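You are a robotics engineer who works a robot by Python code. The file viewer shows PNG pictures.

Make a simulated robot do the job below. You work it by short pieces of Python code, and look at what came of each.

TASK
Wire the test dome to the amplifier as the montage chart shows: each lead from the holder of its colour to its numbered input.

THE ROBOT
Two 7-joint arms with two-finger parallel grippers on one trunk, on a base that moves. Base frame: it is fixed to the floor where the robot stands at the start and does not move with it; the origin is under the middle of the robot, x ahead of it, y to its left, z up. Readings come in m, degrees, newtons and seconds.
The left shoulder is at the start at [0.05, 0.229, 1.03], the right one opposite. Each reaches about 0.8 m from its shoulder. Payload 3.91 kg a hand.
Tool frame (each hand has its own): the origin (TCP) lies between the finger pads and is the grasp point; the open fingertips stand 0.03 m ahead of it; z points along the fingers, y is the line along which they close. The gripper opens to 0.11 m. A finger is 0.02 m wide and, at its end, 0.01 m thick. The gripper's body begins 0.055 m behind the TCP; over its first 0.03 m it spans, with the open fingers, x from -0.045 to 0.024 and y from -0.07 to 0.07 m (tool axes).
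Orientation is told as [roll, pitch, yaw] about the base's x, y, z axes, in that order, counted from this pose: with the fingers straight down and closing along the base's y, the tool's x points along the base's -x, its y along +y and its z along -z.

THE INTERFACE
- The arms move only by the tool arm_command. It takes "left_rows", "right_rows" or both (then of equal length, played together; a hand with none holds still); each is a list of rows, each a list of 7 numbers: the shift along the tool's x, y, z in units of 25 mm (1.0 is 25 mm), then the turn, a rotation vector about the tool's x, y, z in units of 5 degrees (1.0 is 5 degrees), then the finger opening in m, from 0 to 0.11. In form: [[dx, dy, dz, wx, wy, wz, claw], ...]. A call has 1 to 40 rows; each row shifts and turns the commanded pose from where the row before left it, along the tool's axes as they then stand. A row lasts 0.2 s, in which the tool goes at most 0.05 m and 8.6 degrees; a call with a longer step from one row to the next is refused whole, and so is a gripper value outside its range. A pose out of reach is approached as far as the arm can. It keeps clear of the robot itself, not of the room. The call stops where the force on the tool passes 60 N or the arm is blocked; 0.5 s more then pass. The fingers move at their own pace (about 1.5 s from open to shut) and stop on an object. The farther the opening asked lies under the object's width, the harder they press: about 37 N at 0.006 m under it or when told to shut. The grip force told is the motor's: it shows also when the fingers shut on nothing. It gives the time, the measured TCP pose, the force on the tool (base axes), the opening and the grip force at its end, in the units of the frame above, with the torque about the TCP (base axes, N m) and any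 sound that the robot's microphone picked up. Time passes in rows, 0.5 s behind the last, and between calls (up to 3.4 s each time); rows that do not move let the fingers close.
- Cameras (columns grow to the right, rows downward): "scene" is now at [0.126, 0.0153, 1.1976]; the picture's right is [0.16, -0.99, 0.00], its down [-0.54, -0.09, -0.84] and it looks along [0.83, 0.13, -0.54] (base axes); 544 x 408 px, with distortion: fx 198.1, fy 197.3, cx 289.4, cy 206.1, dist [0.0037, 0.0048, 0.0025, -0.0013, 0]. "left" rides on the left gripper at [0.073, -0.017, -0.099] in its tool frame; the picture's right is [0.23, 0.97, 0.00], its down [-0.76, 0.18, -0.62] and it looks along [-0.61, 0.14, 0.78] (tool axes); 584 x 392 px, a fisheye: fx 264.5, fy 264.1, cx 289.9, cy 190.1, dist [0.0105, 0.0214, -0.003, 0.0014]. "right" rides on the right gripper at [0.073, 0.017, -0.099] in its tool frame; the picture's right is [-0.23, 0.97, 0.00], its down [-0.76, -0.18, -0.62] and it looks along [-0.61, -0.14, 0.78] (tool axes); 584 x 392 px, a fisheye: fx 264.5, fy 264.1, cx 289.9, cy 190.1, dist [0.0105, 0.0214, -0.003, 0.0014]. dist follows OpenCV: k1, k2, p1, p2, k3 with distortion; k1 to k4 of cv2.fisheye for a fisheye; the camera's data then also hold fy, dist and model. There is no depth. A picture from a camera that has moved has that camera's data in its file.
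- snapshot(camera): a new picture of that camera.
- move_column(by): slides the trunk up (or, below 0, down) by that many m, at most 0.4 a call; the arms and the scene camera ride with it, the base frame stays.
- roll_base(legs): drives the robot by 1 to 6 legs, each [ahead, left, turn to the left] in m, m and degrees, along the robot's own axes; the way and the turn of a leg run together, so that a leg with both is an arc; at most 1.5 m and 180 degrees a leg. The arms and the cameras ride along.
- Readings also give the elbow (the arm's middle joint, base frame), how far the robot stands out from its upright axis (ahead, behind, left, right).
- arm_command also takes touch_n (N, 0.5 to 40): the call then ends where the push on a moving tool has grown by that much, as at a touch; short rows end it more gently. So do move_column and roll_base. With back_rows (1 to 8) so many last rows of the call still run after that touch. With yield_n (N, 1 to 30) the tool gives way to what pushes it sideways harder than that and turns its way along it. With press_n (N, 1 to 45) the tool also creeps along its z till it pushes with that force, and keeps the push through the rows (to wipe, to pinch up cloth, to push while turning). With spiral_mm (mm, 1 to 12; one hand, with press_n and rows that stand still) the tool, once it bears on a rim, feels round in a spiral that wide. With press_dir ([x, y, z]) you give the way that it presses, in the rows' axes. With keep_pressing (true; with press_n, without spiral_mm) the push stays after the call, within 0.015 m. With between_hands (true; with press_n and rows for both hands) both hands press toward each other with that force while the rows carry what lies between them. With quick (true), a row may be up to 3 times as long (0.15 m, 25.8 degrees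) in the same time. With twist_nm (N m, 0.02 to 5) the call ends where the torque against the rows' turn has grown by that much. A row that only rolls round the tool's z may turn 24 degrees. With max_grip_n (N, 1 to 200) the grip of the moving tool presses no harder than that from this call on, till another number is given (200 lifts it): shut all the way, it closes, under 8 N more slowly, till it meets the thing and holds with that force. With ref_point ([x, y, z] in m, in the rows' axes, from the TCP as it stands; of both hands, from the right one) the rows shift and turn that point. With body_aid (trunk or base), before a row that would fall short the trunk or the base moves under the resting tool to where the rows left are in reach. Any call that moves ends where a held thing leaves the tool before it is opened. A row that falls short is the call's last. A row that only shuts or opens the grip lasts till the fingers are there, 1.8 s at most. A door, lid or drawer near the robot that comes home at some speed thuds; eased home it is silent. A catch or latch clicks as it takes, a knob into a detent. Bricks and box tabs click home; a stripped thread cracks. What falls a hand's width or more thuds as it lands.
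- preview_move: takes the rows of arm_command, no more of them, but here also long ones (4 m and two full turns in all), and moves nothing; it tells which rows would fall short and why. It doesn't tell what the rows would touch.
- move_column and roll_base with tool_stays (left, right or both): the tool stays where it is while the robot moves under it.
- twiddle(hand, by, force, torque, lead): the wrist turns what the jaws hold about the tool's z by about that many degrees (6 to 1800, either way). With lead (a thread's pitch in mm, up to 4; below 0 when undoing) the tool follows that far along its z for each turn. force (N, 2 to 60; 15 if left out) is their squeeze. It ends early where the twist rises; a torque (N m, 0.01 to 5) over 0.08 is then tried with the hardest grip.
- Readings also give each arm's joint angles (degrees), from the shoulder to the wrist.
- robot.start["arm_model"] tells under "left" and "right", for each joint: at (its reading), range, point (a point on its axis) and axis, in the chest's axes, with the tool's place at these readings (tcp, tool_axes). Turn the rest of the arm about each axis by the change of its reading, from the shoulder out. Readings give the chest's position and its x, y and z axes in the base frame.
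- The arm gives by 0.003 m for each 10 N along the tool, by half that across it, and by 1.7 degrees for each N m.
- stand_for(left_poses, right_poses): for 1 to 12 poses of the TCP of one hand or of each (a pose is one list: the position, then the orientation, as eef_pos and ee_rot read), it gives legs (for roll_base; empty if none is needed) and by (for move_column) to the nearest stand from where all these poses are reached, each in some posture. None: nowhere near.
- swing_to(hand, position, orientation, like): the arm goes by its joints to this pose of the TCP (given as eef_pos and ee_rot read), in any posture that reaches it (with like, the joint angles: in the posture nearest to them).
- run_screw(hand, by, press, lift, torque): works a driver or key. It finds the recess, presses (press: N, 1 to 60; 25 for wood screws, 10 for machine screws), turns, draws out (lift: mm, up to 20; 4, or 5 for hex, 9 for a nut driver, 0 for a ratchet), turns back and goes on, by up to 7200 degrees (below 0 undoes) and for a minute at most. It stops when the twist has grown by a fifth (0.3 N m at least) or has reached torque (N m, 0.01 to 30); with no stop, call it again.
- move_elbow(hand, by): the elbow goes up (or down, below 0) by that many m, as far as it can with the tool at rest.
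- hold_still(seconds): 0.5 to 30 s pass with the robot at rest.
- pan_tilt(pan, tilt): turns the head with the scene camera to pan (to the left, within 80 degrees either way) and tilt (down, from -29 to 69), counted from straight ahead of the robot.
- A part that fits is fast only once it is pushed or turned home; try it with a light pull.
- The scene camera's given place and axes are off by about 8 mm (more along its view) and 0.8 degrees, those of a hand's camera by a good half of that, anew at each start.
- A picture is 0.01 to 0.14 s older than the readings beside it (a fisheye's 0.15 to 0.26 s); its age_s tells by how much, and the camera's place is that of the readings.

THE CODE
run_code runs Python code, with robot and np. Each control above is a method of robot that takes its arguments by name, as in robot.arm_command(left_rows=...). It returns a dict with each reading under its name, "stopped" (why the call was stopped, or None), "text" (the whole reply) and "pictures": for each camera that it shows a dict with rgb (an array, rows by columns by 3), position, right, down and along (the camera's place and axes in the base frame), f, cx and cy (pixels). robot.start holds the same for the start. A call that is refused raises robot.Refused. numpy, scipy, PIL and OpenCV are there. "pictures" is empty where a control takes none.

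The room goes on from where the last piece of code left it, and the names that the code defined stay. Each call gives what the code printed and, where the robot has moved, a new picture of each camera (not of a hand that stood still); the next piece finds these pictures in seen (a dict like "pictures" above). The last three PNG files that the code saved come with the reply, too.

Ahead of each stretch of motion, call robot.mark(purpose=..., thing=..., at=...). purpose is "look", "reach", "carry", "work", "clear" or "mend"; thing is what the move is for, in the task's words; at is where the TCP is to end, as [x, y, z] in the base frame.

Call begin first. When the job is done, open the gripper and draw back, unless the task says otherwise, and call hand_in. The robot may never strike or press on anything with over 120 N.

Request:
begin()

```text
The code runs in /workdir/runs/start0.
time_s: 0.0
left_eef_pos: [0.309, 0.1714, 1.1729]
left_ee_rot: [-0.1, 0.0, 0.1]
left_contact_force: [0.2, 0.2, 0.2]
left_moment: [-0.01, 0.01, 0.01]
left_width: 0.1099
left_gripper_force: 0.0
left_joint angles: [140.3, 41.0, -87.6, 99.6, -43.0, 115.2, -109.3]
left_elbow: [0.2059, 0.4204, 1.2187]
right_eef_pos: [0.3861, -0.1566, 1.1234]
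right_ee_rot: [0.0, 0.0, 0.1]
right_contact_force: [-0.1, 0.0, 0.2]
right_moment: [0.04, 0.02, -0.03]
right_width: 0.1099
right_gripper_force: 0.1
right_joint angles: [123.4, 36.3, -80.6, 94.0, -58.4, 115.2, -112.8]
right_elbow: [0.2672, -0.3961, 1.1773]
trunk travel left (down, up): [-0.25, 0.253]
robot x, y, heading: [0.0001, 0.0034, 0.1]
stands out: [0.431, 0.295, 0.479, 0.462]
chest position: [0.0004, 0.0001, 1.0294]
chest axes: [[1.0, 0.0, 0.0], [0.0, 1.0, 0.0], [0.0, 0.0, 1.0]]
head pan, tilt: [9.0, 33.0]
at 0 s; pictures: scene, right, left
```

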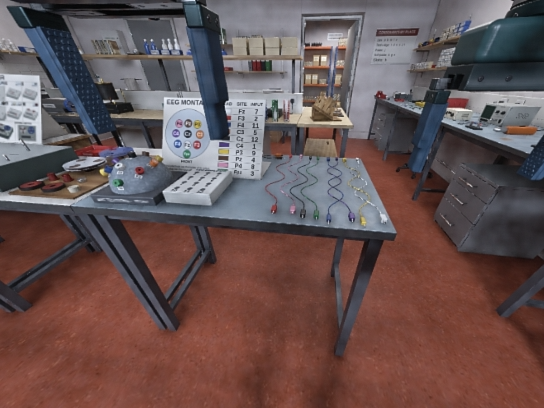

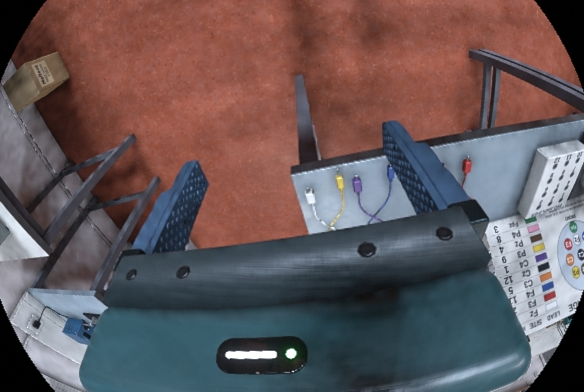

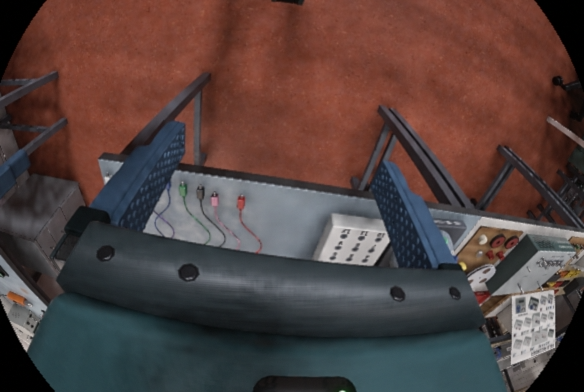

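```python
from PIL import Image
import cv2, pickle
print(robot.start.keys())
for k,v in robot.start['pictures'].items():
    print(k,{a:b for a,b in v.items() if a!='rgb'})
print(robot.start['arm_model'])
def up(p,box,s,name):
    im=Image.fromarray(p['rgb']).crop(box)
    im=im.resize((int(im.width*s),int(im.height*s)),Image.LANCZOS); im.save(name)
P=robot.start['pictures']
up(P['scene'],(80,80,280,230),6,'a.png')
up(P['scene'],(240,130,410,250),7,'b.png')
up(P['right'],(440,120,584,340),5,'c.png')
```

```text
dict_keys(['stopped', 'text', 'time_s', 'left_eef_pos', 'left_ee_rot', 'left_contact_force', 'left_moment', 'left_width', 'left_gripper_force', 'left_joint angles', 'left_elbow', 'right_eef_pos', 'right_ee_rot', 'right_contact_force', 'right_moment', 'right_width', 'right_gripper_force', 'right_joint angles', 'right_elbow', 'trunk travel left (down, up)', 'robot x, y, heading', 'stands out', 'chest position', 'chest axes', 'head pan, tilt', 'pictures', 'arm_model'])
scene {'position': array([0.126 , 0.0153, 1.1976]), 'right': array([ 0.1564, -0.9877,  0.    ]), 'down': array([-0.538 , -0.0852, -0.8386]), 'along': array([ 0.8283,  0.1312, -0.5447]), 'f': 198.1, 'cx': 289.4, 'cy': 206.1, 'fy': 197.3, 'dist': array([ 0.0037,  0.0048,  0.0025, -0.0013,  0.    ]), 'model': 'radial', 'age_s': 0.034}
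right {'position': array([ 0.3121, -0.141 ,  1.2244]), 'right': array([2.263e-01, 9.740e-01, 8.000e-04]), 'down': array([ 0.7617, -0.1775,  0.6231]), 'along': array([ 0.6071, -0.1404, -0.7821]), 'f': 264.5, 'cx': 289.9, 'cy': 190.1, 'fy': 264.1, 'dist': array([ 0.0105,  0.0214, -0.003 ,  0.0014]), 'model': 'fisheye', 'age_s': 0.219}
left {'position': array([0.2343, 0.1553, 1.2702]), 'right': array([-0.2314,  0.9729, -0.0019]), 'down': array([0.7602, 0.182 , 0.6237]), 'along': array([ 0.6071,  0.1429, -0.7817]), 'f': 264.5, 'cx': 289.9, 'cy': 190.1, 'fy': 264.1, 'dist': array([ 0.0105,  0.0214, -0.003 ,  0.0014]), 'model': 'fisheye', 'age_s': 0.165}
{'left': {'at': [140.3, 41.01, -87.61, 99.63, -43.03, 115.16, -109.29], 'range': [[-66.0, 170.0], [-23.0, 147.0], [-147.0, 147.0], [2.0, 144.0], [-164.0, 164.0], [-115.0, 115.0], [-172.0, 172.0]], 'point': [[0.05, 0.1646, 0.0], [0.05, 0.229, 0.0], [0.0948, 0.29, 0.054], [0.2072, 0.4173, 0.1906], [0.2468, 0.3458, 0.2448], [0.3082, 0.1718, 0.3318], [0.3082, 0.1717, 0.2768]], 'axis': [[0.0, -1.0, 0.0], [-0.7694, 0.0, 0.6388], [-0.4821, -0.6561, -0.5806], [0.7862, -0.0314, -0.6172], [-0.3007, 0.8531, -0.4264], [0.9431, 0.3324, 0.0], [-0.0004, 0.0013, 1.0]], 'slides': [False, False, False, False, False, False, False], 'tcp': [0.3083, 0.1716, 0.1418], 'tool_axes': [[-1.0, -0.0022, -0.0004], [-0.0022, 1.0, -0.0013], [0.0004, -0.0013, -1.0]]}, 'right': {'at': [123.36, 36.28, -80.62, 93.96, -58.42, 115.16, -112.78], 'range': [[-66.0, 170.0], [-23.0, 147.0], [-147.0, 147.0], [2.0, 144.0], [-164.0, 164.0], [-115.0, 115.0], [-172.0, 172.0]], 'point': [[0.05, -0.1646, 0.0], [0.05, -0.229, 0.0], [0.1126, -0.284, 0.0412], [0.2667, -0.3965, 0.1466], [0.3143, -0.3271, 0.1969], [0.3858, -0.1569, 0.2837], [0.3858, -0.1569, 0.2287]], 'axis': [[0.0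, -1.0, 0.0], [0.5499, 0.0, -0.8352], [0.6733, -0.5917, 0.4433], [-0.6231, -0.1314, 0.771], [0.3505, 0.8343, 0.4255], [-0.922, 0.3872, 0.0001], [0.0, 0.0004, -1.0]], 'slides': [False, False, False, False, False, False, False], 'tcp': [0.3858, -0.1568, 0.0937], 'tool_axes': [[-1.0, 0.0001, 0.0], [0.0001, 1.0, 0.0004], [0.0, 0.0004, -1.0]]}}
at 0 s; pictures: a.png, b.png, c.png
```

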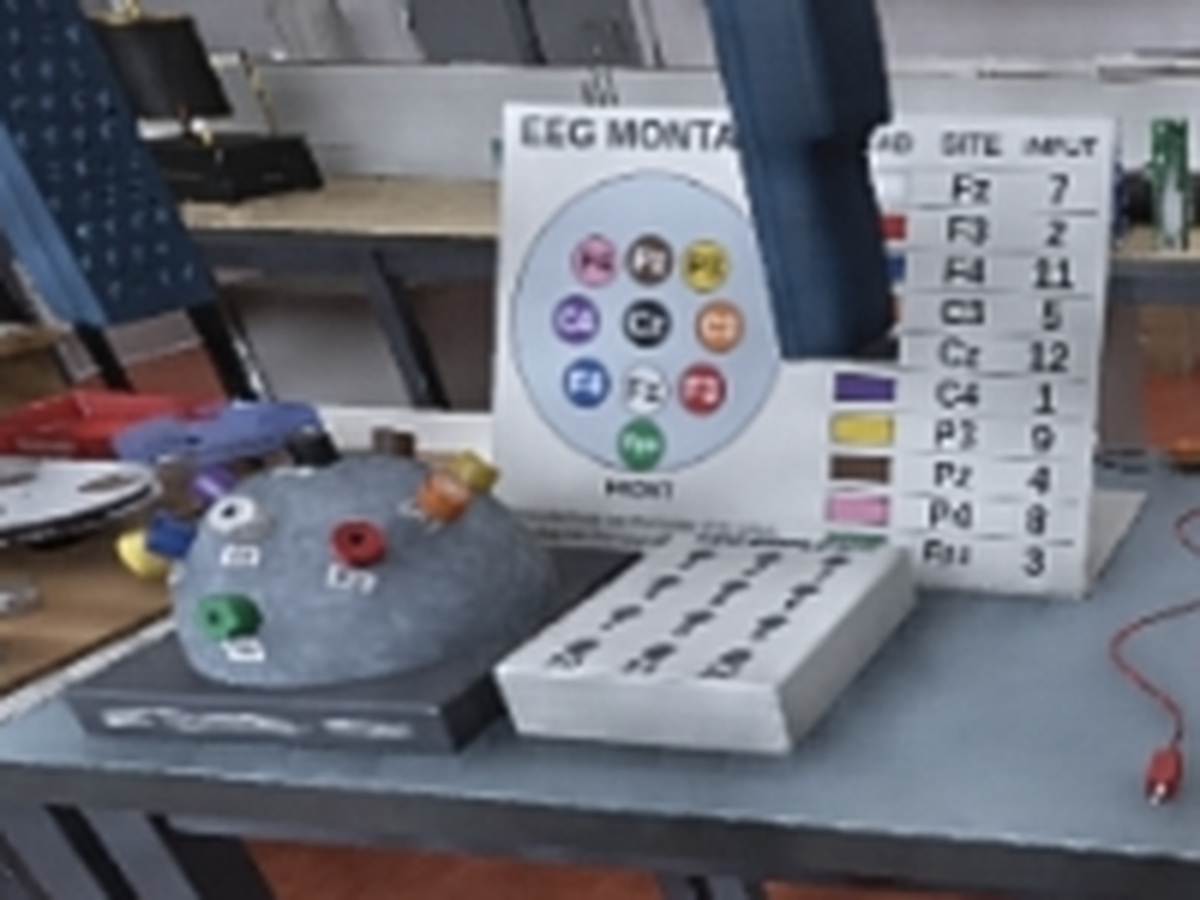

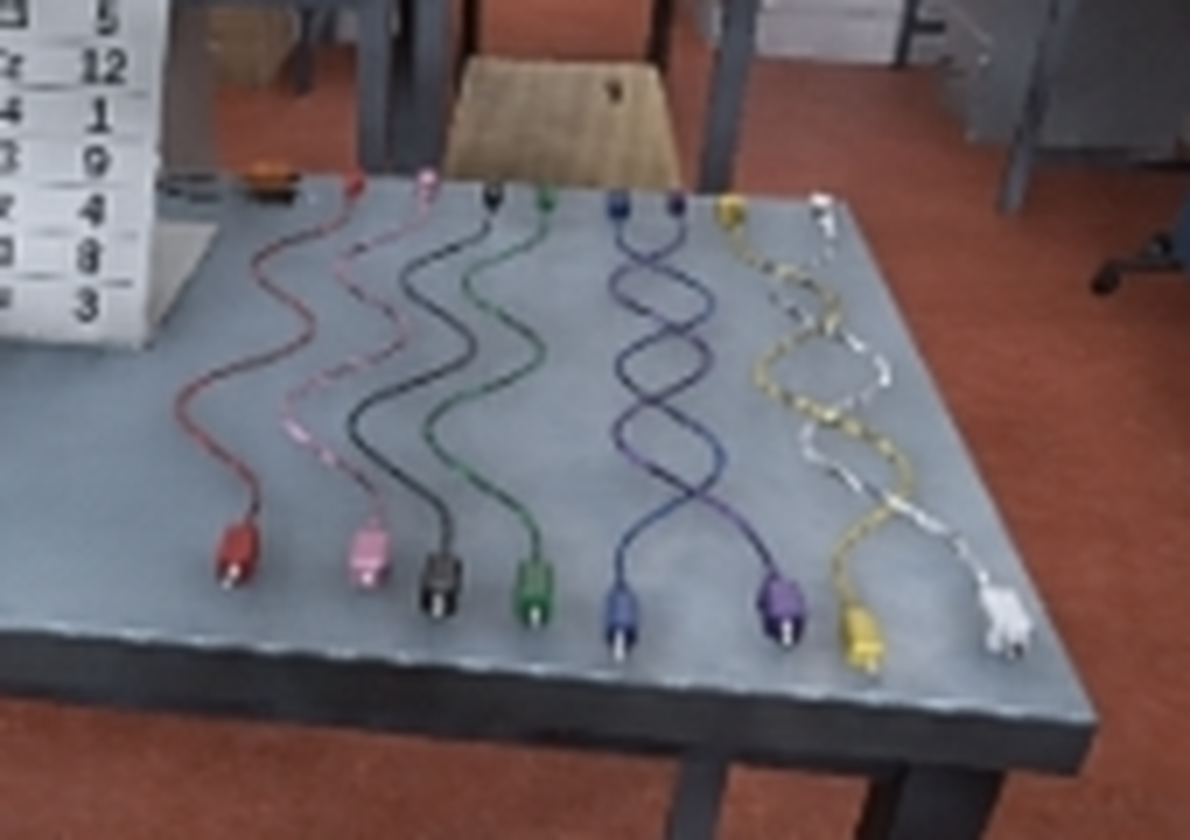

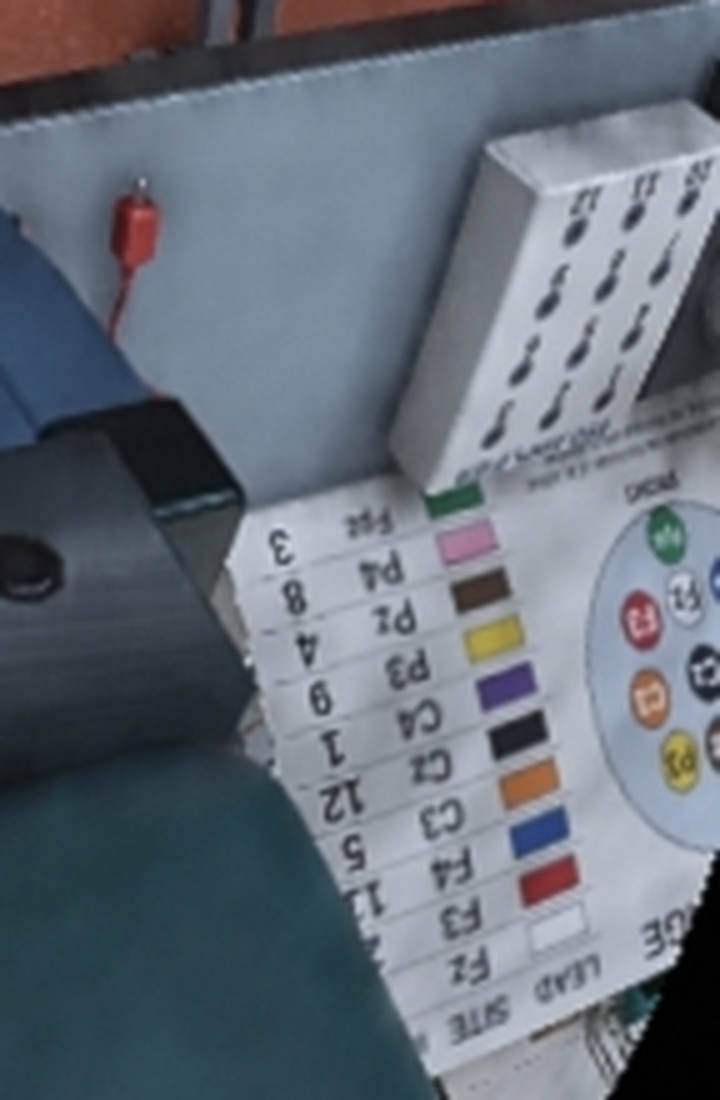

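```python
from scipy.spatial.transform import Rotation as Rot
from scipy.optimize import least_squares
np.set_printoptions(precision=4,suppress=True,linewidth=160)
def camR(p): return np.stack([p['right'],p['down'],p['along']],1)
def Kmat(p): return np.array([[p['f'],0,p['cx']],[0,p.get('fy',p['f']),p['cy']],[0,0,1.]])
def ray(p,uv):
    uv=np.array(uv,float).reshape(-1,1,2)
    if p['model']=='fisheye': n=cv2.fisheye.undistortPoints(uv,Kmat(p),np.array(p['dist'],float))
    else: n=cv2.undistortPoints(uv,Kmat(p),np.array(p['dist'],float))
    n=n.reshape(-1,2); d=np.c_[n,np.ones(len(n))]@camR(p).T
    d/=np.linalg.norm(d,axis=1)[:,None]
    return d[0] if len(d)==1 else d
def proj(p,X):
    X=np.array(X,float).reshape(-1,3); c=(X-p['position'])@camR(p)
    if p['model']=='fisheye':
        r=np.hypot(c[:,0],c[:,1]); th=np.arctan2(r,c[:,2]); k=p['dist']
        td=th*(1+k[0]*th**2+k[1]*th**4+k[2]*th**6+k[3]*th**8)
        uv=np.c_[p['f']*td*c[:,0]/np.maximum(r,1e-9)+p['cx'],p['fy']*td*c[:,1]/np.maximum(r,1e-9)+p['cy']]
    else:
        uv=cv2.projectPoints(c,np.zeros(3),np.zeros(3),Kmat(p),np.array(p['dist'],float))[0].reshape(-1,2)
    return uv[0] if len(uv)==1 else uv
def onz(p,uv,z):
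    d=ray(p,uv); o=p['position']
    if d.ndim==1: return o+d*(z-o[2])/d[2]
    return o+d*((z-o[2])/d[:,2])[:,None]
def tri(obs):
    A=np.zeros((3,3));b=np.zeros(3)
    for p,uv in obs:
        d=ray(p,uv);M=np.eye(3)-np.outer(d,d);A+=M;b+=M@p['position']
    X=np.linalg.solve(A,b)
    return X,[np.round(proj(p,X)-np.array(uv),1) for p,uv in obs]
S,Rr,L=P['scene'],P['right'],P['left']
print('red',tri([(S,(274,208.5)),(Rr,(467,165.5)),(L,(241,203))]))
print('corner',tri([(S,(396.5,233)),(Rr,(291,173)),(L,(99,159))]))
print('white',tri([(S,(383.5,218)),(Rr,(311,197))]))
print('amp corner',tri([(S,(210,194)),(Rr,(548,159)),(L,(333,223))]))
up(L,(140,150,480,290),4,'a.png')
up(Rr,(280,130,500,250),6,'b.png')
```

```text
red (array([0.6146, 0.1387, 0.8589]), [array([0.5, 1.1]), array([1.1, 0.1]), array([-0.2,  1.1])])
corner (array([ 0.5694, -0.1994,  0.8501]), [array([-1.6, -0.2]), array([-0.5,  1.6]), array([-0.8, -1.5])])
white (array([ 0.61  , -0.1736,  0.8685]), [array([-0.6, -0.5]), array([-1. , -0.7])])
amp corner (array([0.6034, 0.3322, 0.8946]), [array([0.8, 2.4]), array([ 1.7, -2.2]), array([-1.1,  4.7])])
at 0 s; pictures: a.png, b.png
```

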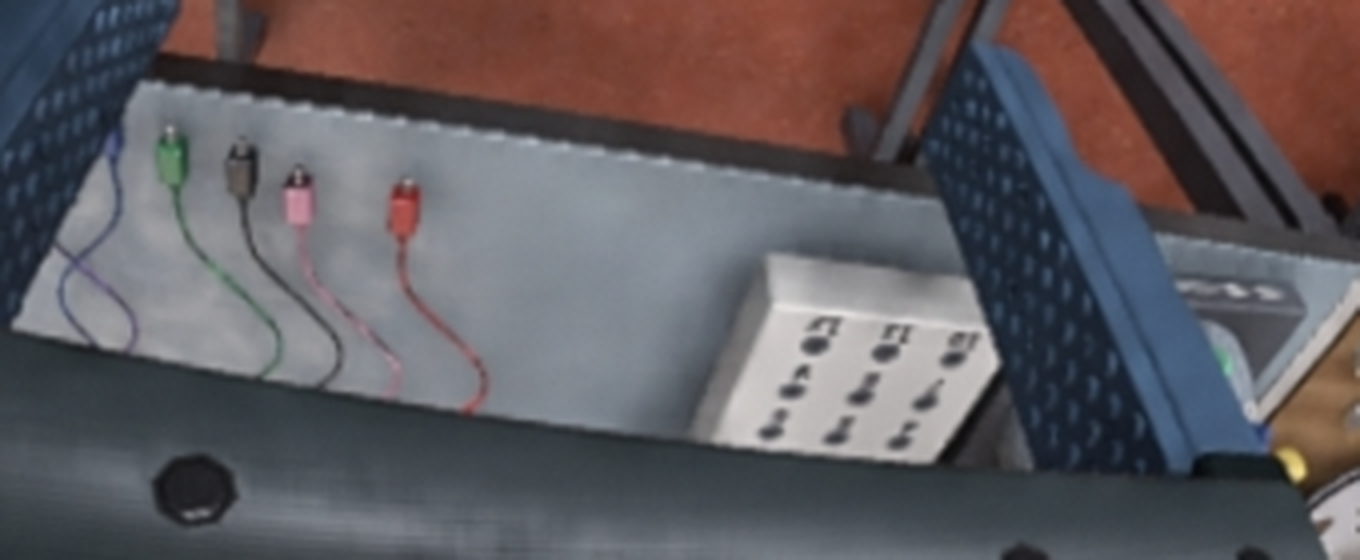

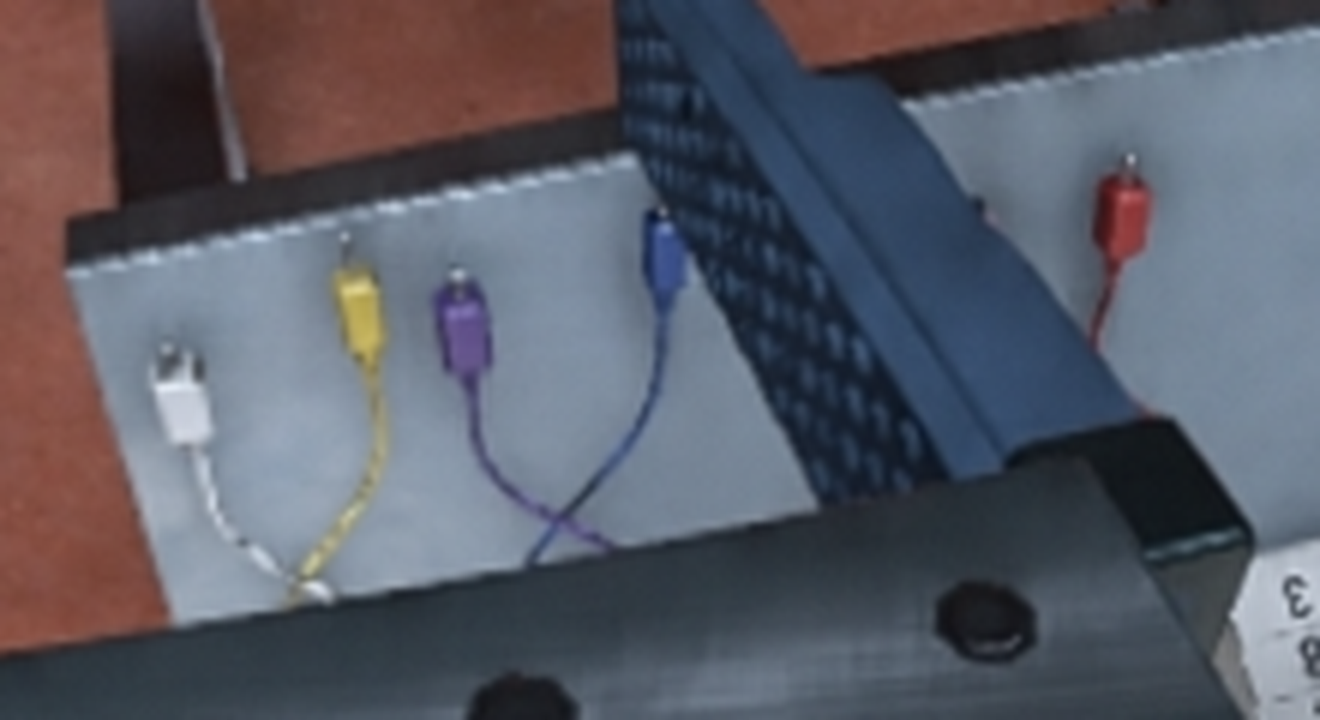

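```python
def ortho(p,z,xr,yr,res=0.001,name=None,grid=0.05):
    xs=np.arange(xr[1],xr[0],-res); ys=np.arange(yr[1],yr[0],-res)
    YY,XX=np.meshgrid(ys,xs)
    uv=proj(p,np.c_[XX.ravel(),YY.ravel(),np.full(XX.size,z)]).astype(np.float32)
    im=cv2.remap(p['rgb'],uv[:,0].reshape(XX.shape),uv[:,1].reshape(XX.shape),cv2.INTER_CUBIC)
    im=np.ascontiguousarray(im)
    if grid:
        for x in np.arange(np.ceil(xr[0]/grid)*grid,xr[1],grid):
            r=int(round((xr[1]-x)/res)); cv2.line(im,(0,r),(12,r),(255,255,0),1); cv2.putText(im,'%.2f'%x,(14,r+4),0,0.4,(255,255,0),1)
        for y in np.arange(np.ceil(yr[0]/grid)*grid,yr[1],grid):
            c=int(round((yr[1]-y)/res)); cv2.line(im,(c,0),(c,12),(255,255,0),1); cv2.putText(im,'%.2f'%y,(c-16,24),0,0.4,(255,255,0),1)
    if name: Image.fromarray(im).save(name)
    return im
ortho(S,0.852,(0.5,1.25),(-0.3,0.9),0.001,'a.png');
```

```text
at 0 s; pictures: a.png
```

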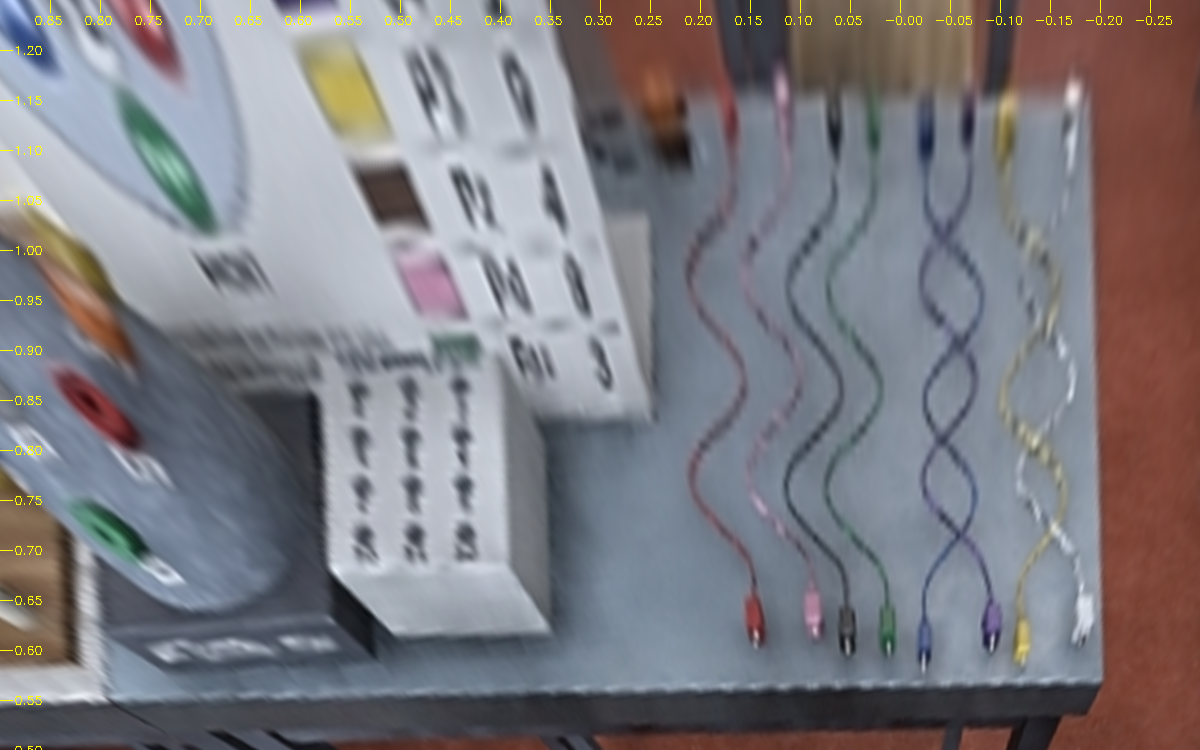

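```python
def snap(cam,n=1):
    ps=[robot.snapshot(camera=cam)['pictures'][cam] for i in range(n)]
    p=dict(ps[-1]); 
    if n>1: p['rgb']=np.mean([q['rgb'].astype(float) for q in ps],0).round().astype(np.uint8)
    return p
s=snap('scene',4)
up(s,(250,140,310,180),18,'a.png')
print(onz(L,(287,2),0.0),onz(L,(287,2),0.2),onz(L,(287,2),0.3))
up(s,(85,135,185,215),12,'b.png')
import inspect
print([m for m in dir(robot) if not m.startswith('_')])
```

```text
[0.1987 0.1314 0.    ] [0.2043 0.1351 0.2   ] [0.2071 0.137  0.3   ]
['Refused', 'start']
at 0 s; pictures: a.png, b.png
```

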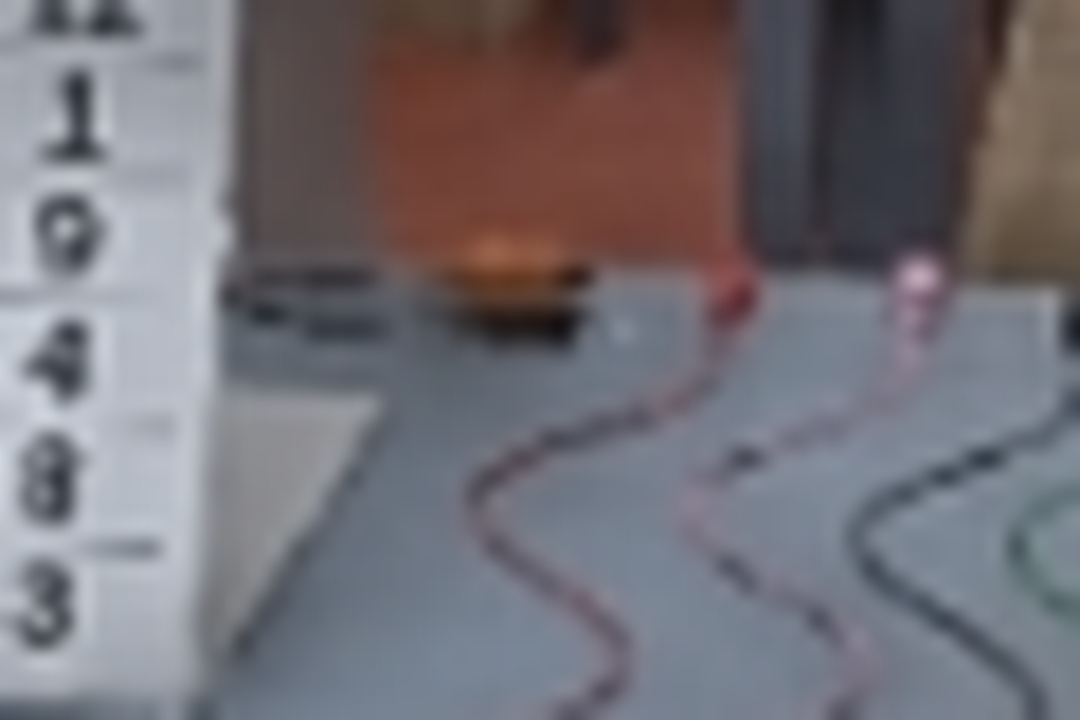

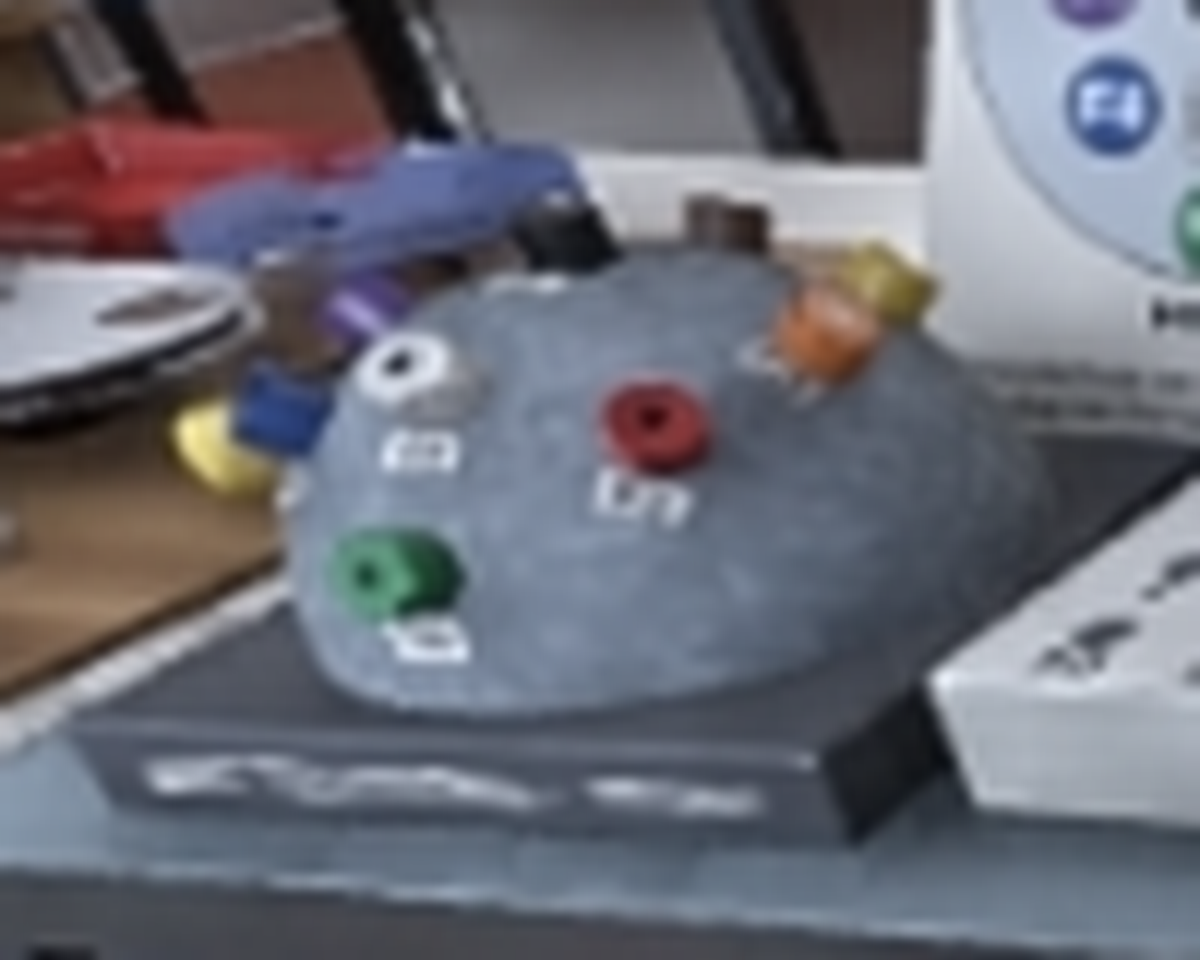

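```python
AM=robot.start['arm_model']
def rodr(a,t):
    K=np.array([[0,-a[2],a[1]],[a[2],0,-a[0]],[-a[1],a[0],0]]); return np.eye(3)+np.sin(t)*K+(1-np.cos(t))*K@K
MD={}
for h in AM:
    m=AM[h]; ax=np.array(m['axis'],float); ax/=np.linalg.norm(ax,axis=1)[:,None]
    MD[h]=dict(at=np.array(m['at']),rng=np.array(m['range']),pt=np.array(m['point']),ax=ax,tcp=np.array(m['tcp']),R=Rot.from_matrix(np.array(m['tool_axes']).T).as_matrix())
def fk(h,q,full=False):
    m=MD[h]; R=np.eye(3); t=np.zeros(3); pts=[];axs=[]
    for i in range(7):
        pts.append(R@m['pt'][i]+t); axs.append(R@m['ax'][i])
        Ri=rodr(m['ax'][i],np.radians(q[i]-m['at'][i])); t=R@(m['pt'][i]-Ri@m['pt'][i])+t; R=R@Ri
    p=R@m['tcp']+t; Rt=R@m['R']
    return (p,Rt,np.array(pts),np.array(axs)) if full else (p,Rt)
def ik(h,p,R,q0,it=60,margin=3):
    m=MD[h]; q=np.array(q0,float); lo=m['rng'][:,0]+margin; hi=m['rng'][:,1]-margin; q=np.clip(q,lo,hi)
    for k in range(it):
        pp,RR,pts,axs=fk(h,q,True)
        e=np.r_[p-pp,0.2*Rot.from_matrix(R@RR.T).as_rotvec()]
        if np.linalg.norm(e)<2e-4: break
        J=np.r_[np.cross(axs,pp-pts).T,0.2*axs.T]
        act=np.ones(7,bool)
        for _ in range(3):
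            Ja=J*act; dq=Ja.T@np.linalg.solve(Ja@Ja.T+1e-4*np.eye(6),e)
            bad=((q<=lo+1e-6)&(dq<0))|((q>=hi-1e-6)&(dq>0))
            if not (bad&act).any(): break
            act&=~bad
        s=np.abs(dq).max(); 
        if s>0.3: dq*=0.3/s
        q=np.clip(q+np.degrees(dq),lo,hi)
    pp,RR=fk(h,q)
    return q,np.linalg.norm(p-pp),np.degrees(np.linalg.norm(Rot.from_matrix(R@RR.T).as_rotvec()))
R0=np.diag([-1.,1,-1])
def rpy2R(rpy): return Rot.from_euler('xyz',rpy,degrees=True).as_matrix()@R0
def R2rpy(R): return Rot.from_matrix(R@R0.T).as_euler('xyz',degrees=True)
for h in MD:
    pp,RR,pts,axs=fk(h,MD[h]['at'],True); print(h,np.linalg.norm(pts[3]-pts[1]),np.linalg.norm(pts[5]-pts[3]),np.linalg.norm(pp-pts[5]))
# reach for a tool leaning back toward the robot (pitch +) or forward (pitch -)
rng=np.random.default_rng(0)
def best_ik(h,p,R,n=8):
    out=[]
    for i in range(n):
        q0=np.array([30,30,0,80,0,0,0])+rng.normal(size=7)*np.array([30,20,50,20,80,50,80])
        q,ep,er=ik(h,p,R,q0)
        if ep<1e-3 and er<0.5: out.append(q)
    return out
print(rpy2R([0,45,0])[:,2])
for dz in (-0.17,-0.3,-0.42):
  for pitch in (45,30,0,-30,-45,-60):
    print(dz,pitch,[ (x,len(best_ik('right',np.array([x,-0.2,dz]),rpy2R([0,pitch,0]),4))) for x in (0.25,0.35,0.45,0.55,0.65,0.75)])
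```

```text
left 0.3106398074941458 0.30068037847521745 0.19000013157890178
right 0.31065527518456854 0.3006482662514454 0.19000002631578766
[-0.7071  0.     -0.7071]
-0.17 45 [(0.25, 1), (0.35, 3), (0.45, 1), (0.55, 0), (0.65, 0), (0.75, 0)]
-0.17 30 [(0.25, 2), (0.35, 3), (0.45, 0), (0.55, 2), (0.65, 0), (0.75, 0)]
-0.17 0 [(0.25, 0), (0.35, 3), (0.45, 2), (0.55, 1), (0.65, 3), (0.75, 0)]
-0.17 -30 [(0.25, 0), (0.35, 0), (0.45, 3), (0.55, 3), (0.65, 3), (0.75, 4)]
-0.17 -45 [(0.25, 0), (0.35, 0), (0.45, 3), (0.55, 2), (0.65, 4), (0.75, 4)]
-0.17 -60 [(0.25, 0), (0.35, 0), (0.45, 3), (0.55, 4), (0.65, 4), (0.75, 4)]
-0.3 45 [(0.25, 1), (0.35, 3), (0.45, 4), (0.55, 0), (0.65, 0), (0.75, 0)]
-0.3 30 [(0.25, 2), (0.35, 2), (0.45, 1), (0.55, 3), (0.65, 0), (0.75, 0)]
-0.3 0 [(0.25, 0), (0.35, 0), (0.45, 2), (0.55, 2), (0.65, 3), (0.75, 0)]
-0.3 -30 [(0.25, 0), (0.35, 2), (0.45, 3), (0.55, 2), (0.65, 3), (0.75, 0)]
-0.3 -45 [(0.25, 0), (0.35, 0), (0.45, 3), (0.55, 4), (0.65, 2), (0.75, 3)]
-0.3 -60 [(0.25, 0), (0.35, 2), (0.45, 0), (0.55, 1), (0.65, 4), (0.75, 4)]
-0.42 45 [(0.25, 1), (0.35, 1), (0.45, 2), (0.55, 0), (0.65, 0), (0.75, 0)]
-0.42 30 [(0.25, 2), (0.35, 1), (0.45, 1), (0.55, 0), (0.65, 0), (0.75, 0)]
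-0.42 0 [(0.25, 2), (0.35, 4), (0.45, 3), (0.55, 4), (0.65, 0), (0.75, 0)]
-0.42 -30 [(0.25, 4), (0.35, 2), (0.45, 3), (0.55, 2), (0.65, 4), (0.75, 0)]
-0.42 -45 [(0.25, 4), (0.35, 2), (0.45, 2), (0.55, 4), (0.65, 3), (0.75, 0)]
-0.42 -60 [(0.25, 3), (0.35, 3), (0.45, 3), (0.55, 3), (0.65, 3), (0.75, 0)]
at 0 s; pictures: none, as the robot has not moved
```

```python
robot.mark(purpose="reach",thing="leads on the table",at=[0.6,0.05,1.27])
r=robot.move_column(by=0.15)
r=robot.roll_base(legs=[[0.22,0.2,0]])
print(r['text'])
```

```text
time_s: 4.9
left_eef_pos: [0.5257, 0.3777, 1.3219]
left_ee_rot: [0.0, 0.0, 0.5]
left_contact_force: [0.3, 0.0, -1.3]
left_moment: [0.01, 0.0, 0.03]
left_width: 0.1099
left_gripper_force: 0.1
left_joint angles: [140.3, 41.1, -87.6, 99.7, -43.0, 115.1, -109.3]
left_elbow: [0.4222, 0.6245, 1.3685]
right_eef_pos: [0.6059, 0.0491, 1.2741]
right_ee_rot: [0.0, 0.0, 0.2]
right_contact_force: [-0.8, 0.6, -0.1]
right_moment: [0.0, -0.03, 0.01]
right_width: 0.1099
right_gripper_force: 0.0
right_joint angles: [123.3, 36.3, -80.5, 94.0, -58.5, 115.2, -112.7]
right_elbow: [0.4886, -0.1892, 1.3267]
trunk travel left (down, up): [-0.4, 0.103]
robot x, y, heading: [0.2172, 0.2019, 0.3]
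stands out: [0.43, 0.295, 0.479, 0.463]
chest position: [0.2184, 0.2031, 1.1799]
chest axes: [[1.0, 0.0062, 0.0005], [-0.0062, 1.0, 0.0006], [-0.0005, -0.0006, 1.0]]
head pan, tilt: [9.0, 33.0]
at 5 s; pictures: scene, right, left
```

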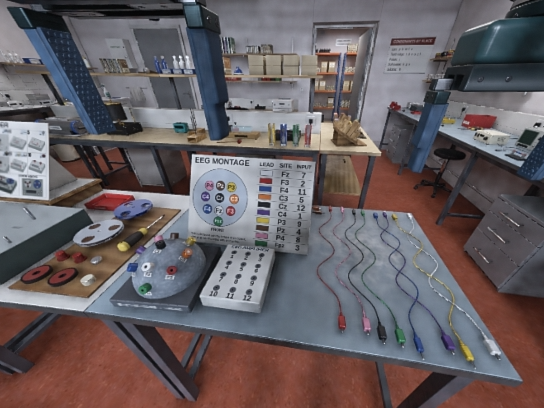

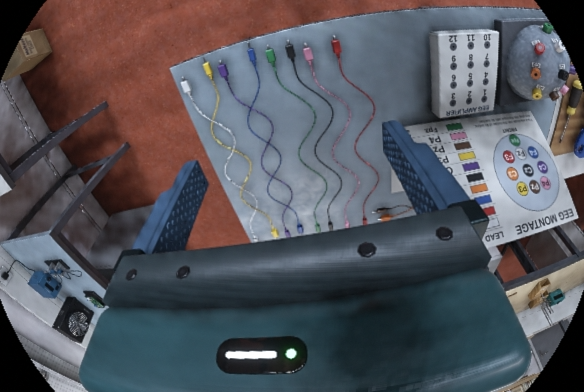

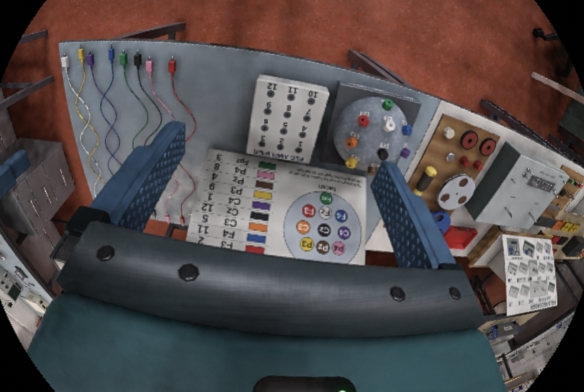

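```python
S1=snap('scene',3);R1=snap('right',3);L1=snap('left',3)
def up(p,box,s,name,rot=False):
    im=Image.fromarray(p['rgb']).crop(box)
    im=im.resize((int(im.width*s),int(im.height*s)),Image.BICUBIC)
    if rot: im=im.rotate(180)
    im.save(name)
up(S1,(180,145,330,265),8,'a.png')
up(R1,(330,170,450,240),10,'b.png',True)
up(L1,(240,60,420,200),7,'c.png',True)
```

```text
at 5 s; pictures: a.png, b.png, c.png
```

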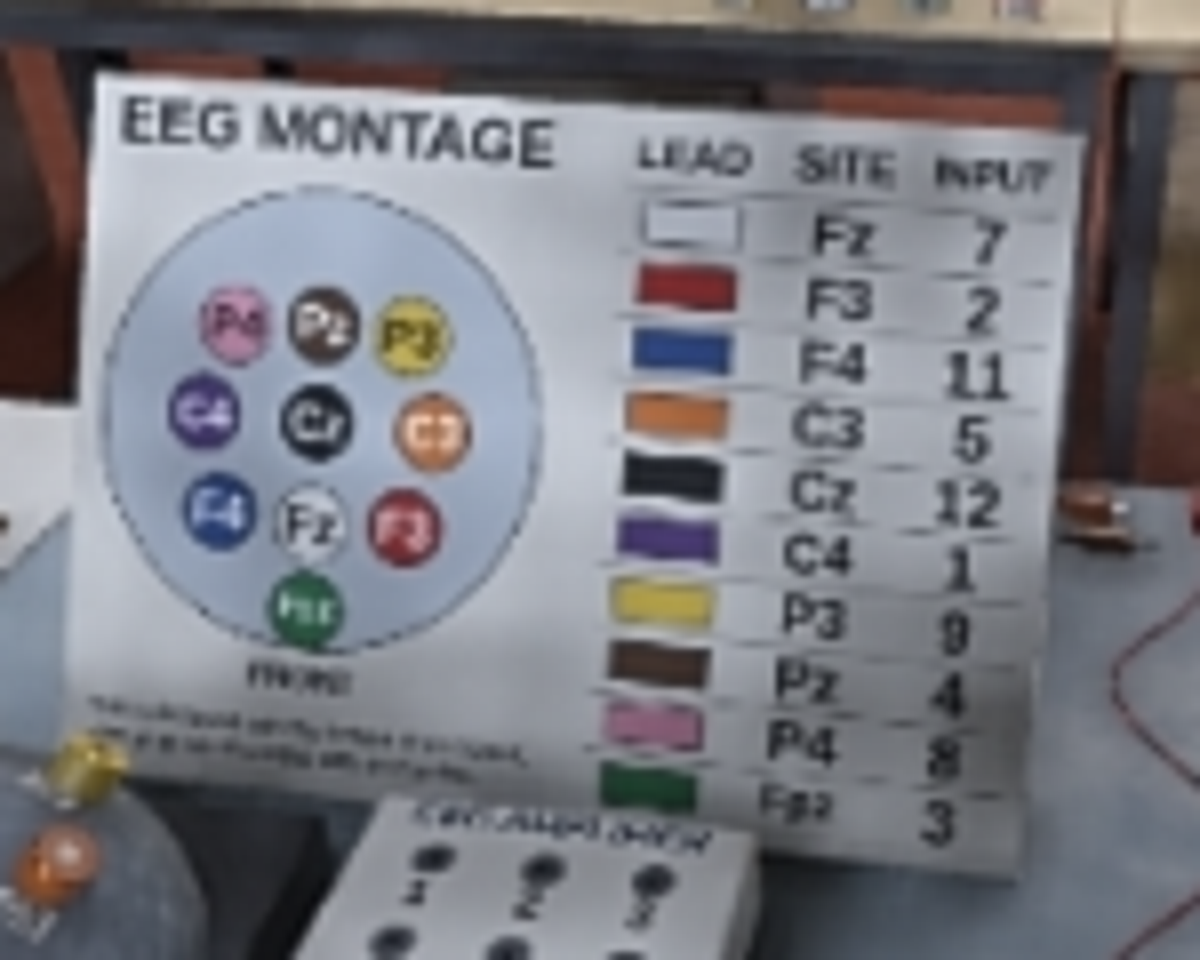

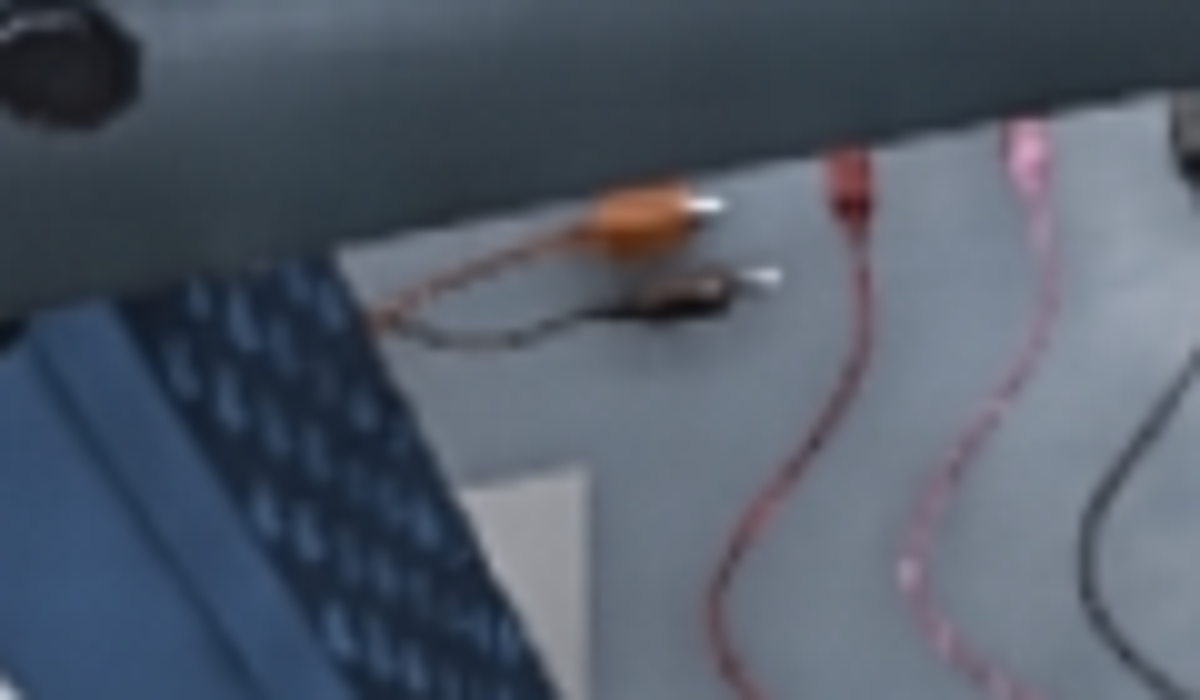

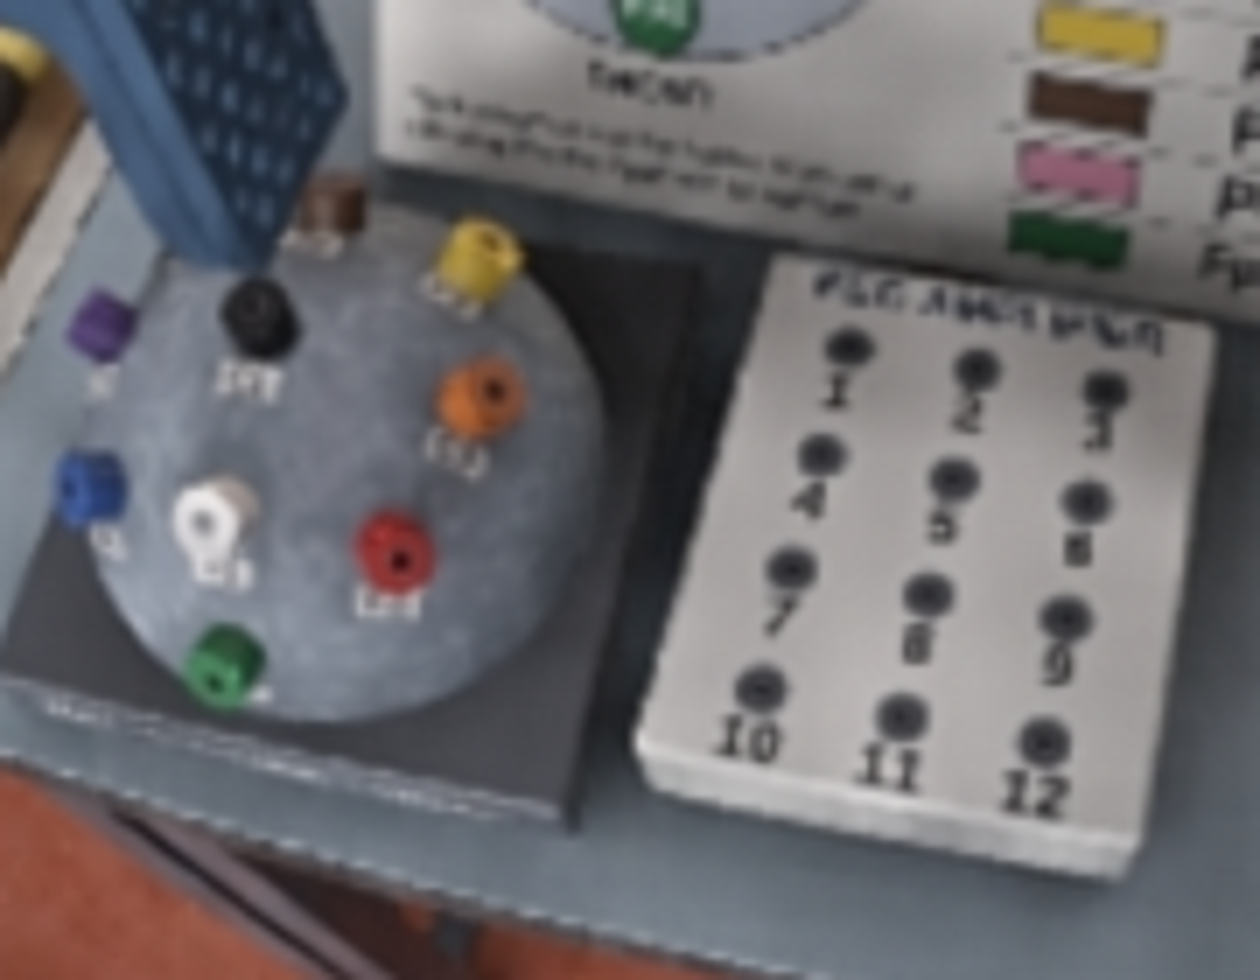

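```python
R1=snap('right',8);L1=snap('left',8)
up(R1,(170,25,360,115),7,'a.png',True)
ortho(R1,0.856,(0.55,1.2),(-0.22,0.35),0.0006,'b.png');
up(L1,(285,160,375,190),15,'c.png',True)
```

```text
at 5 s; pictures: a.png, b.png, c.png
```

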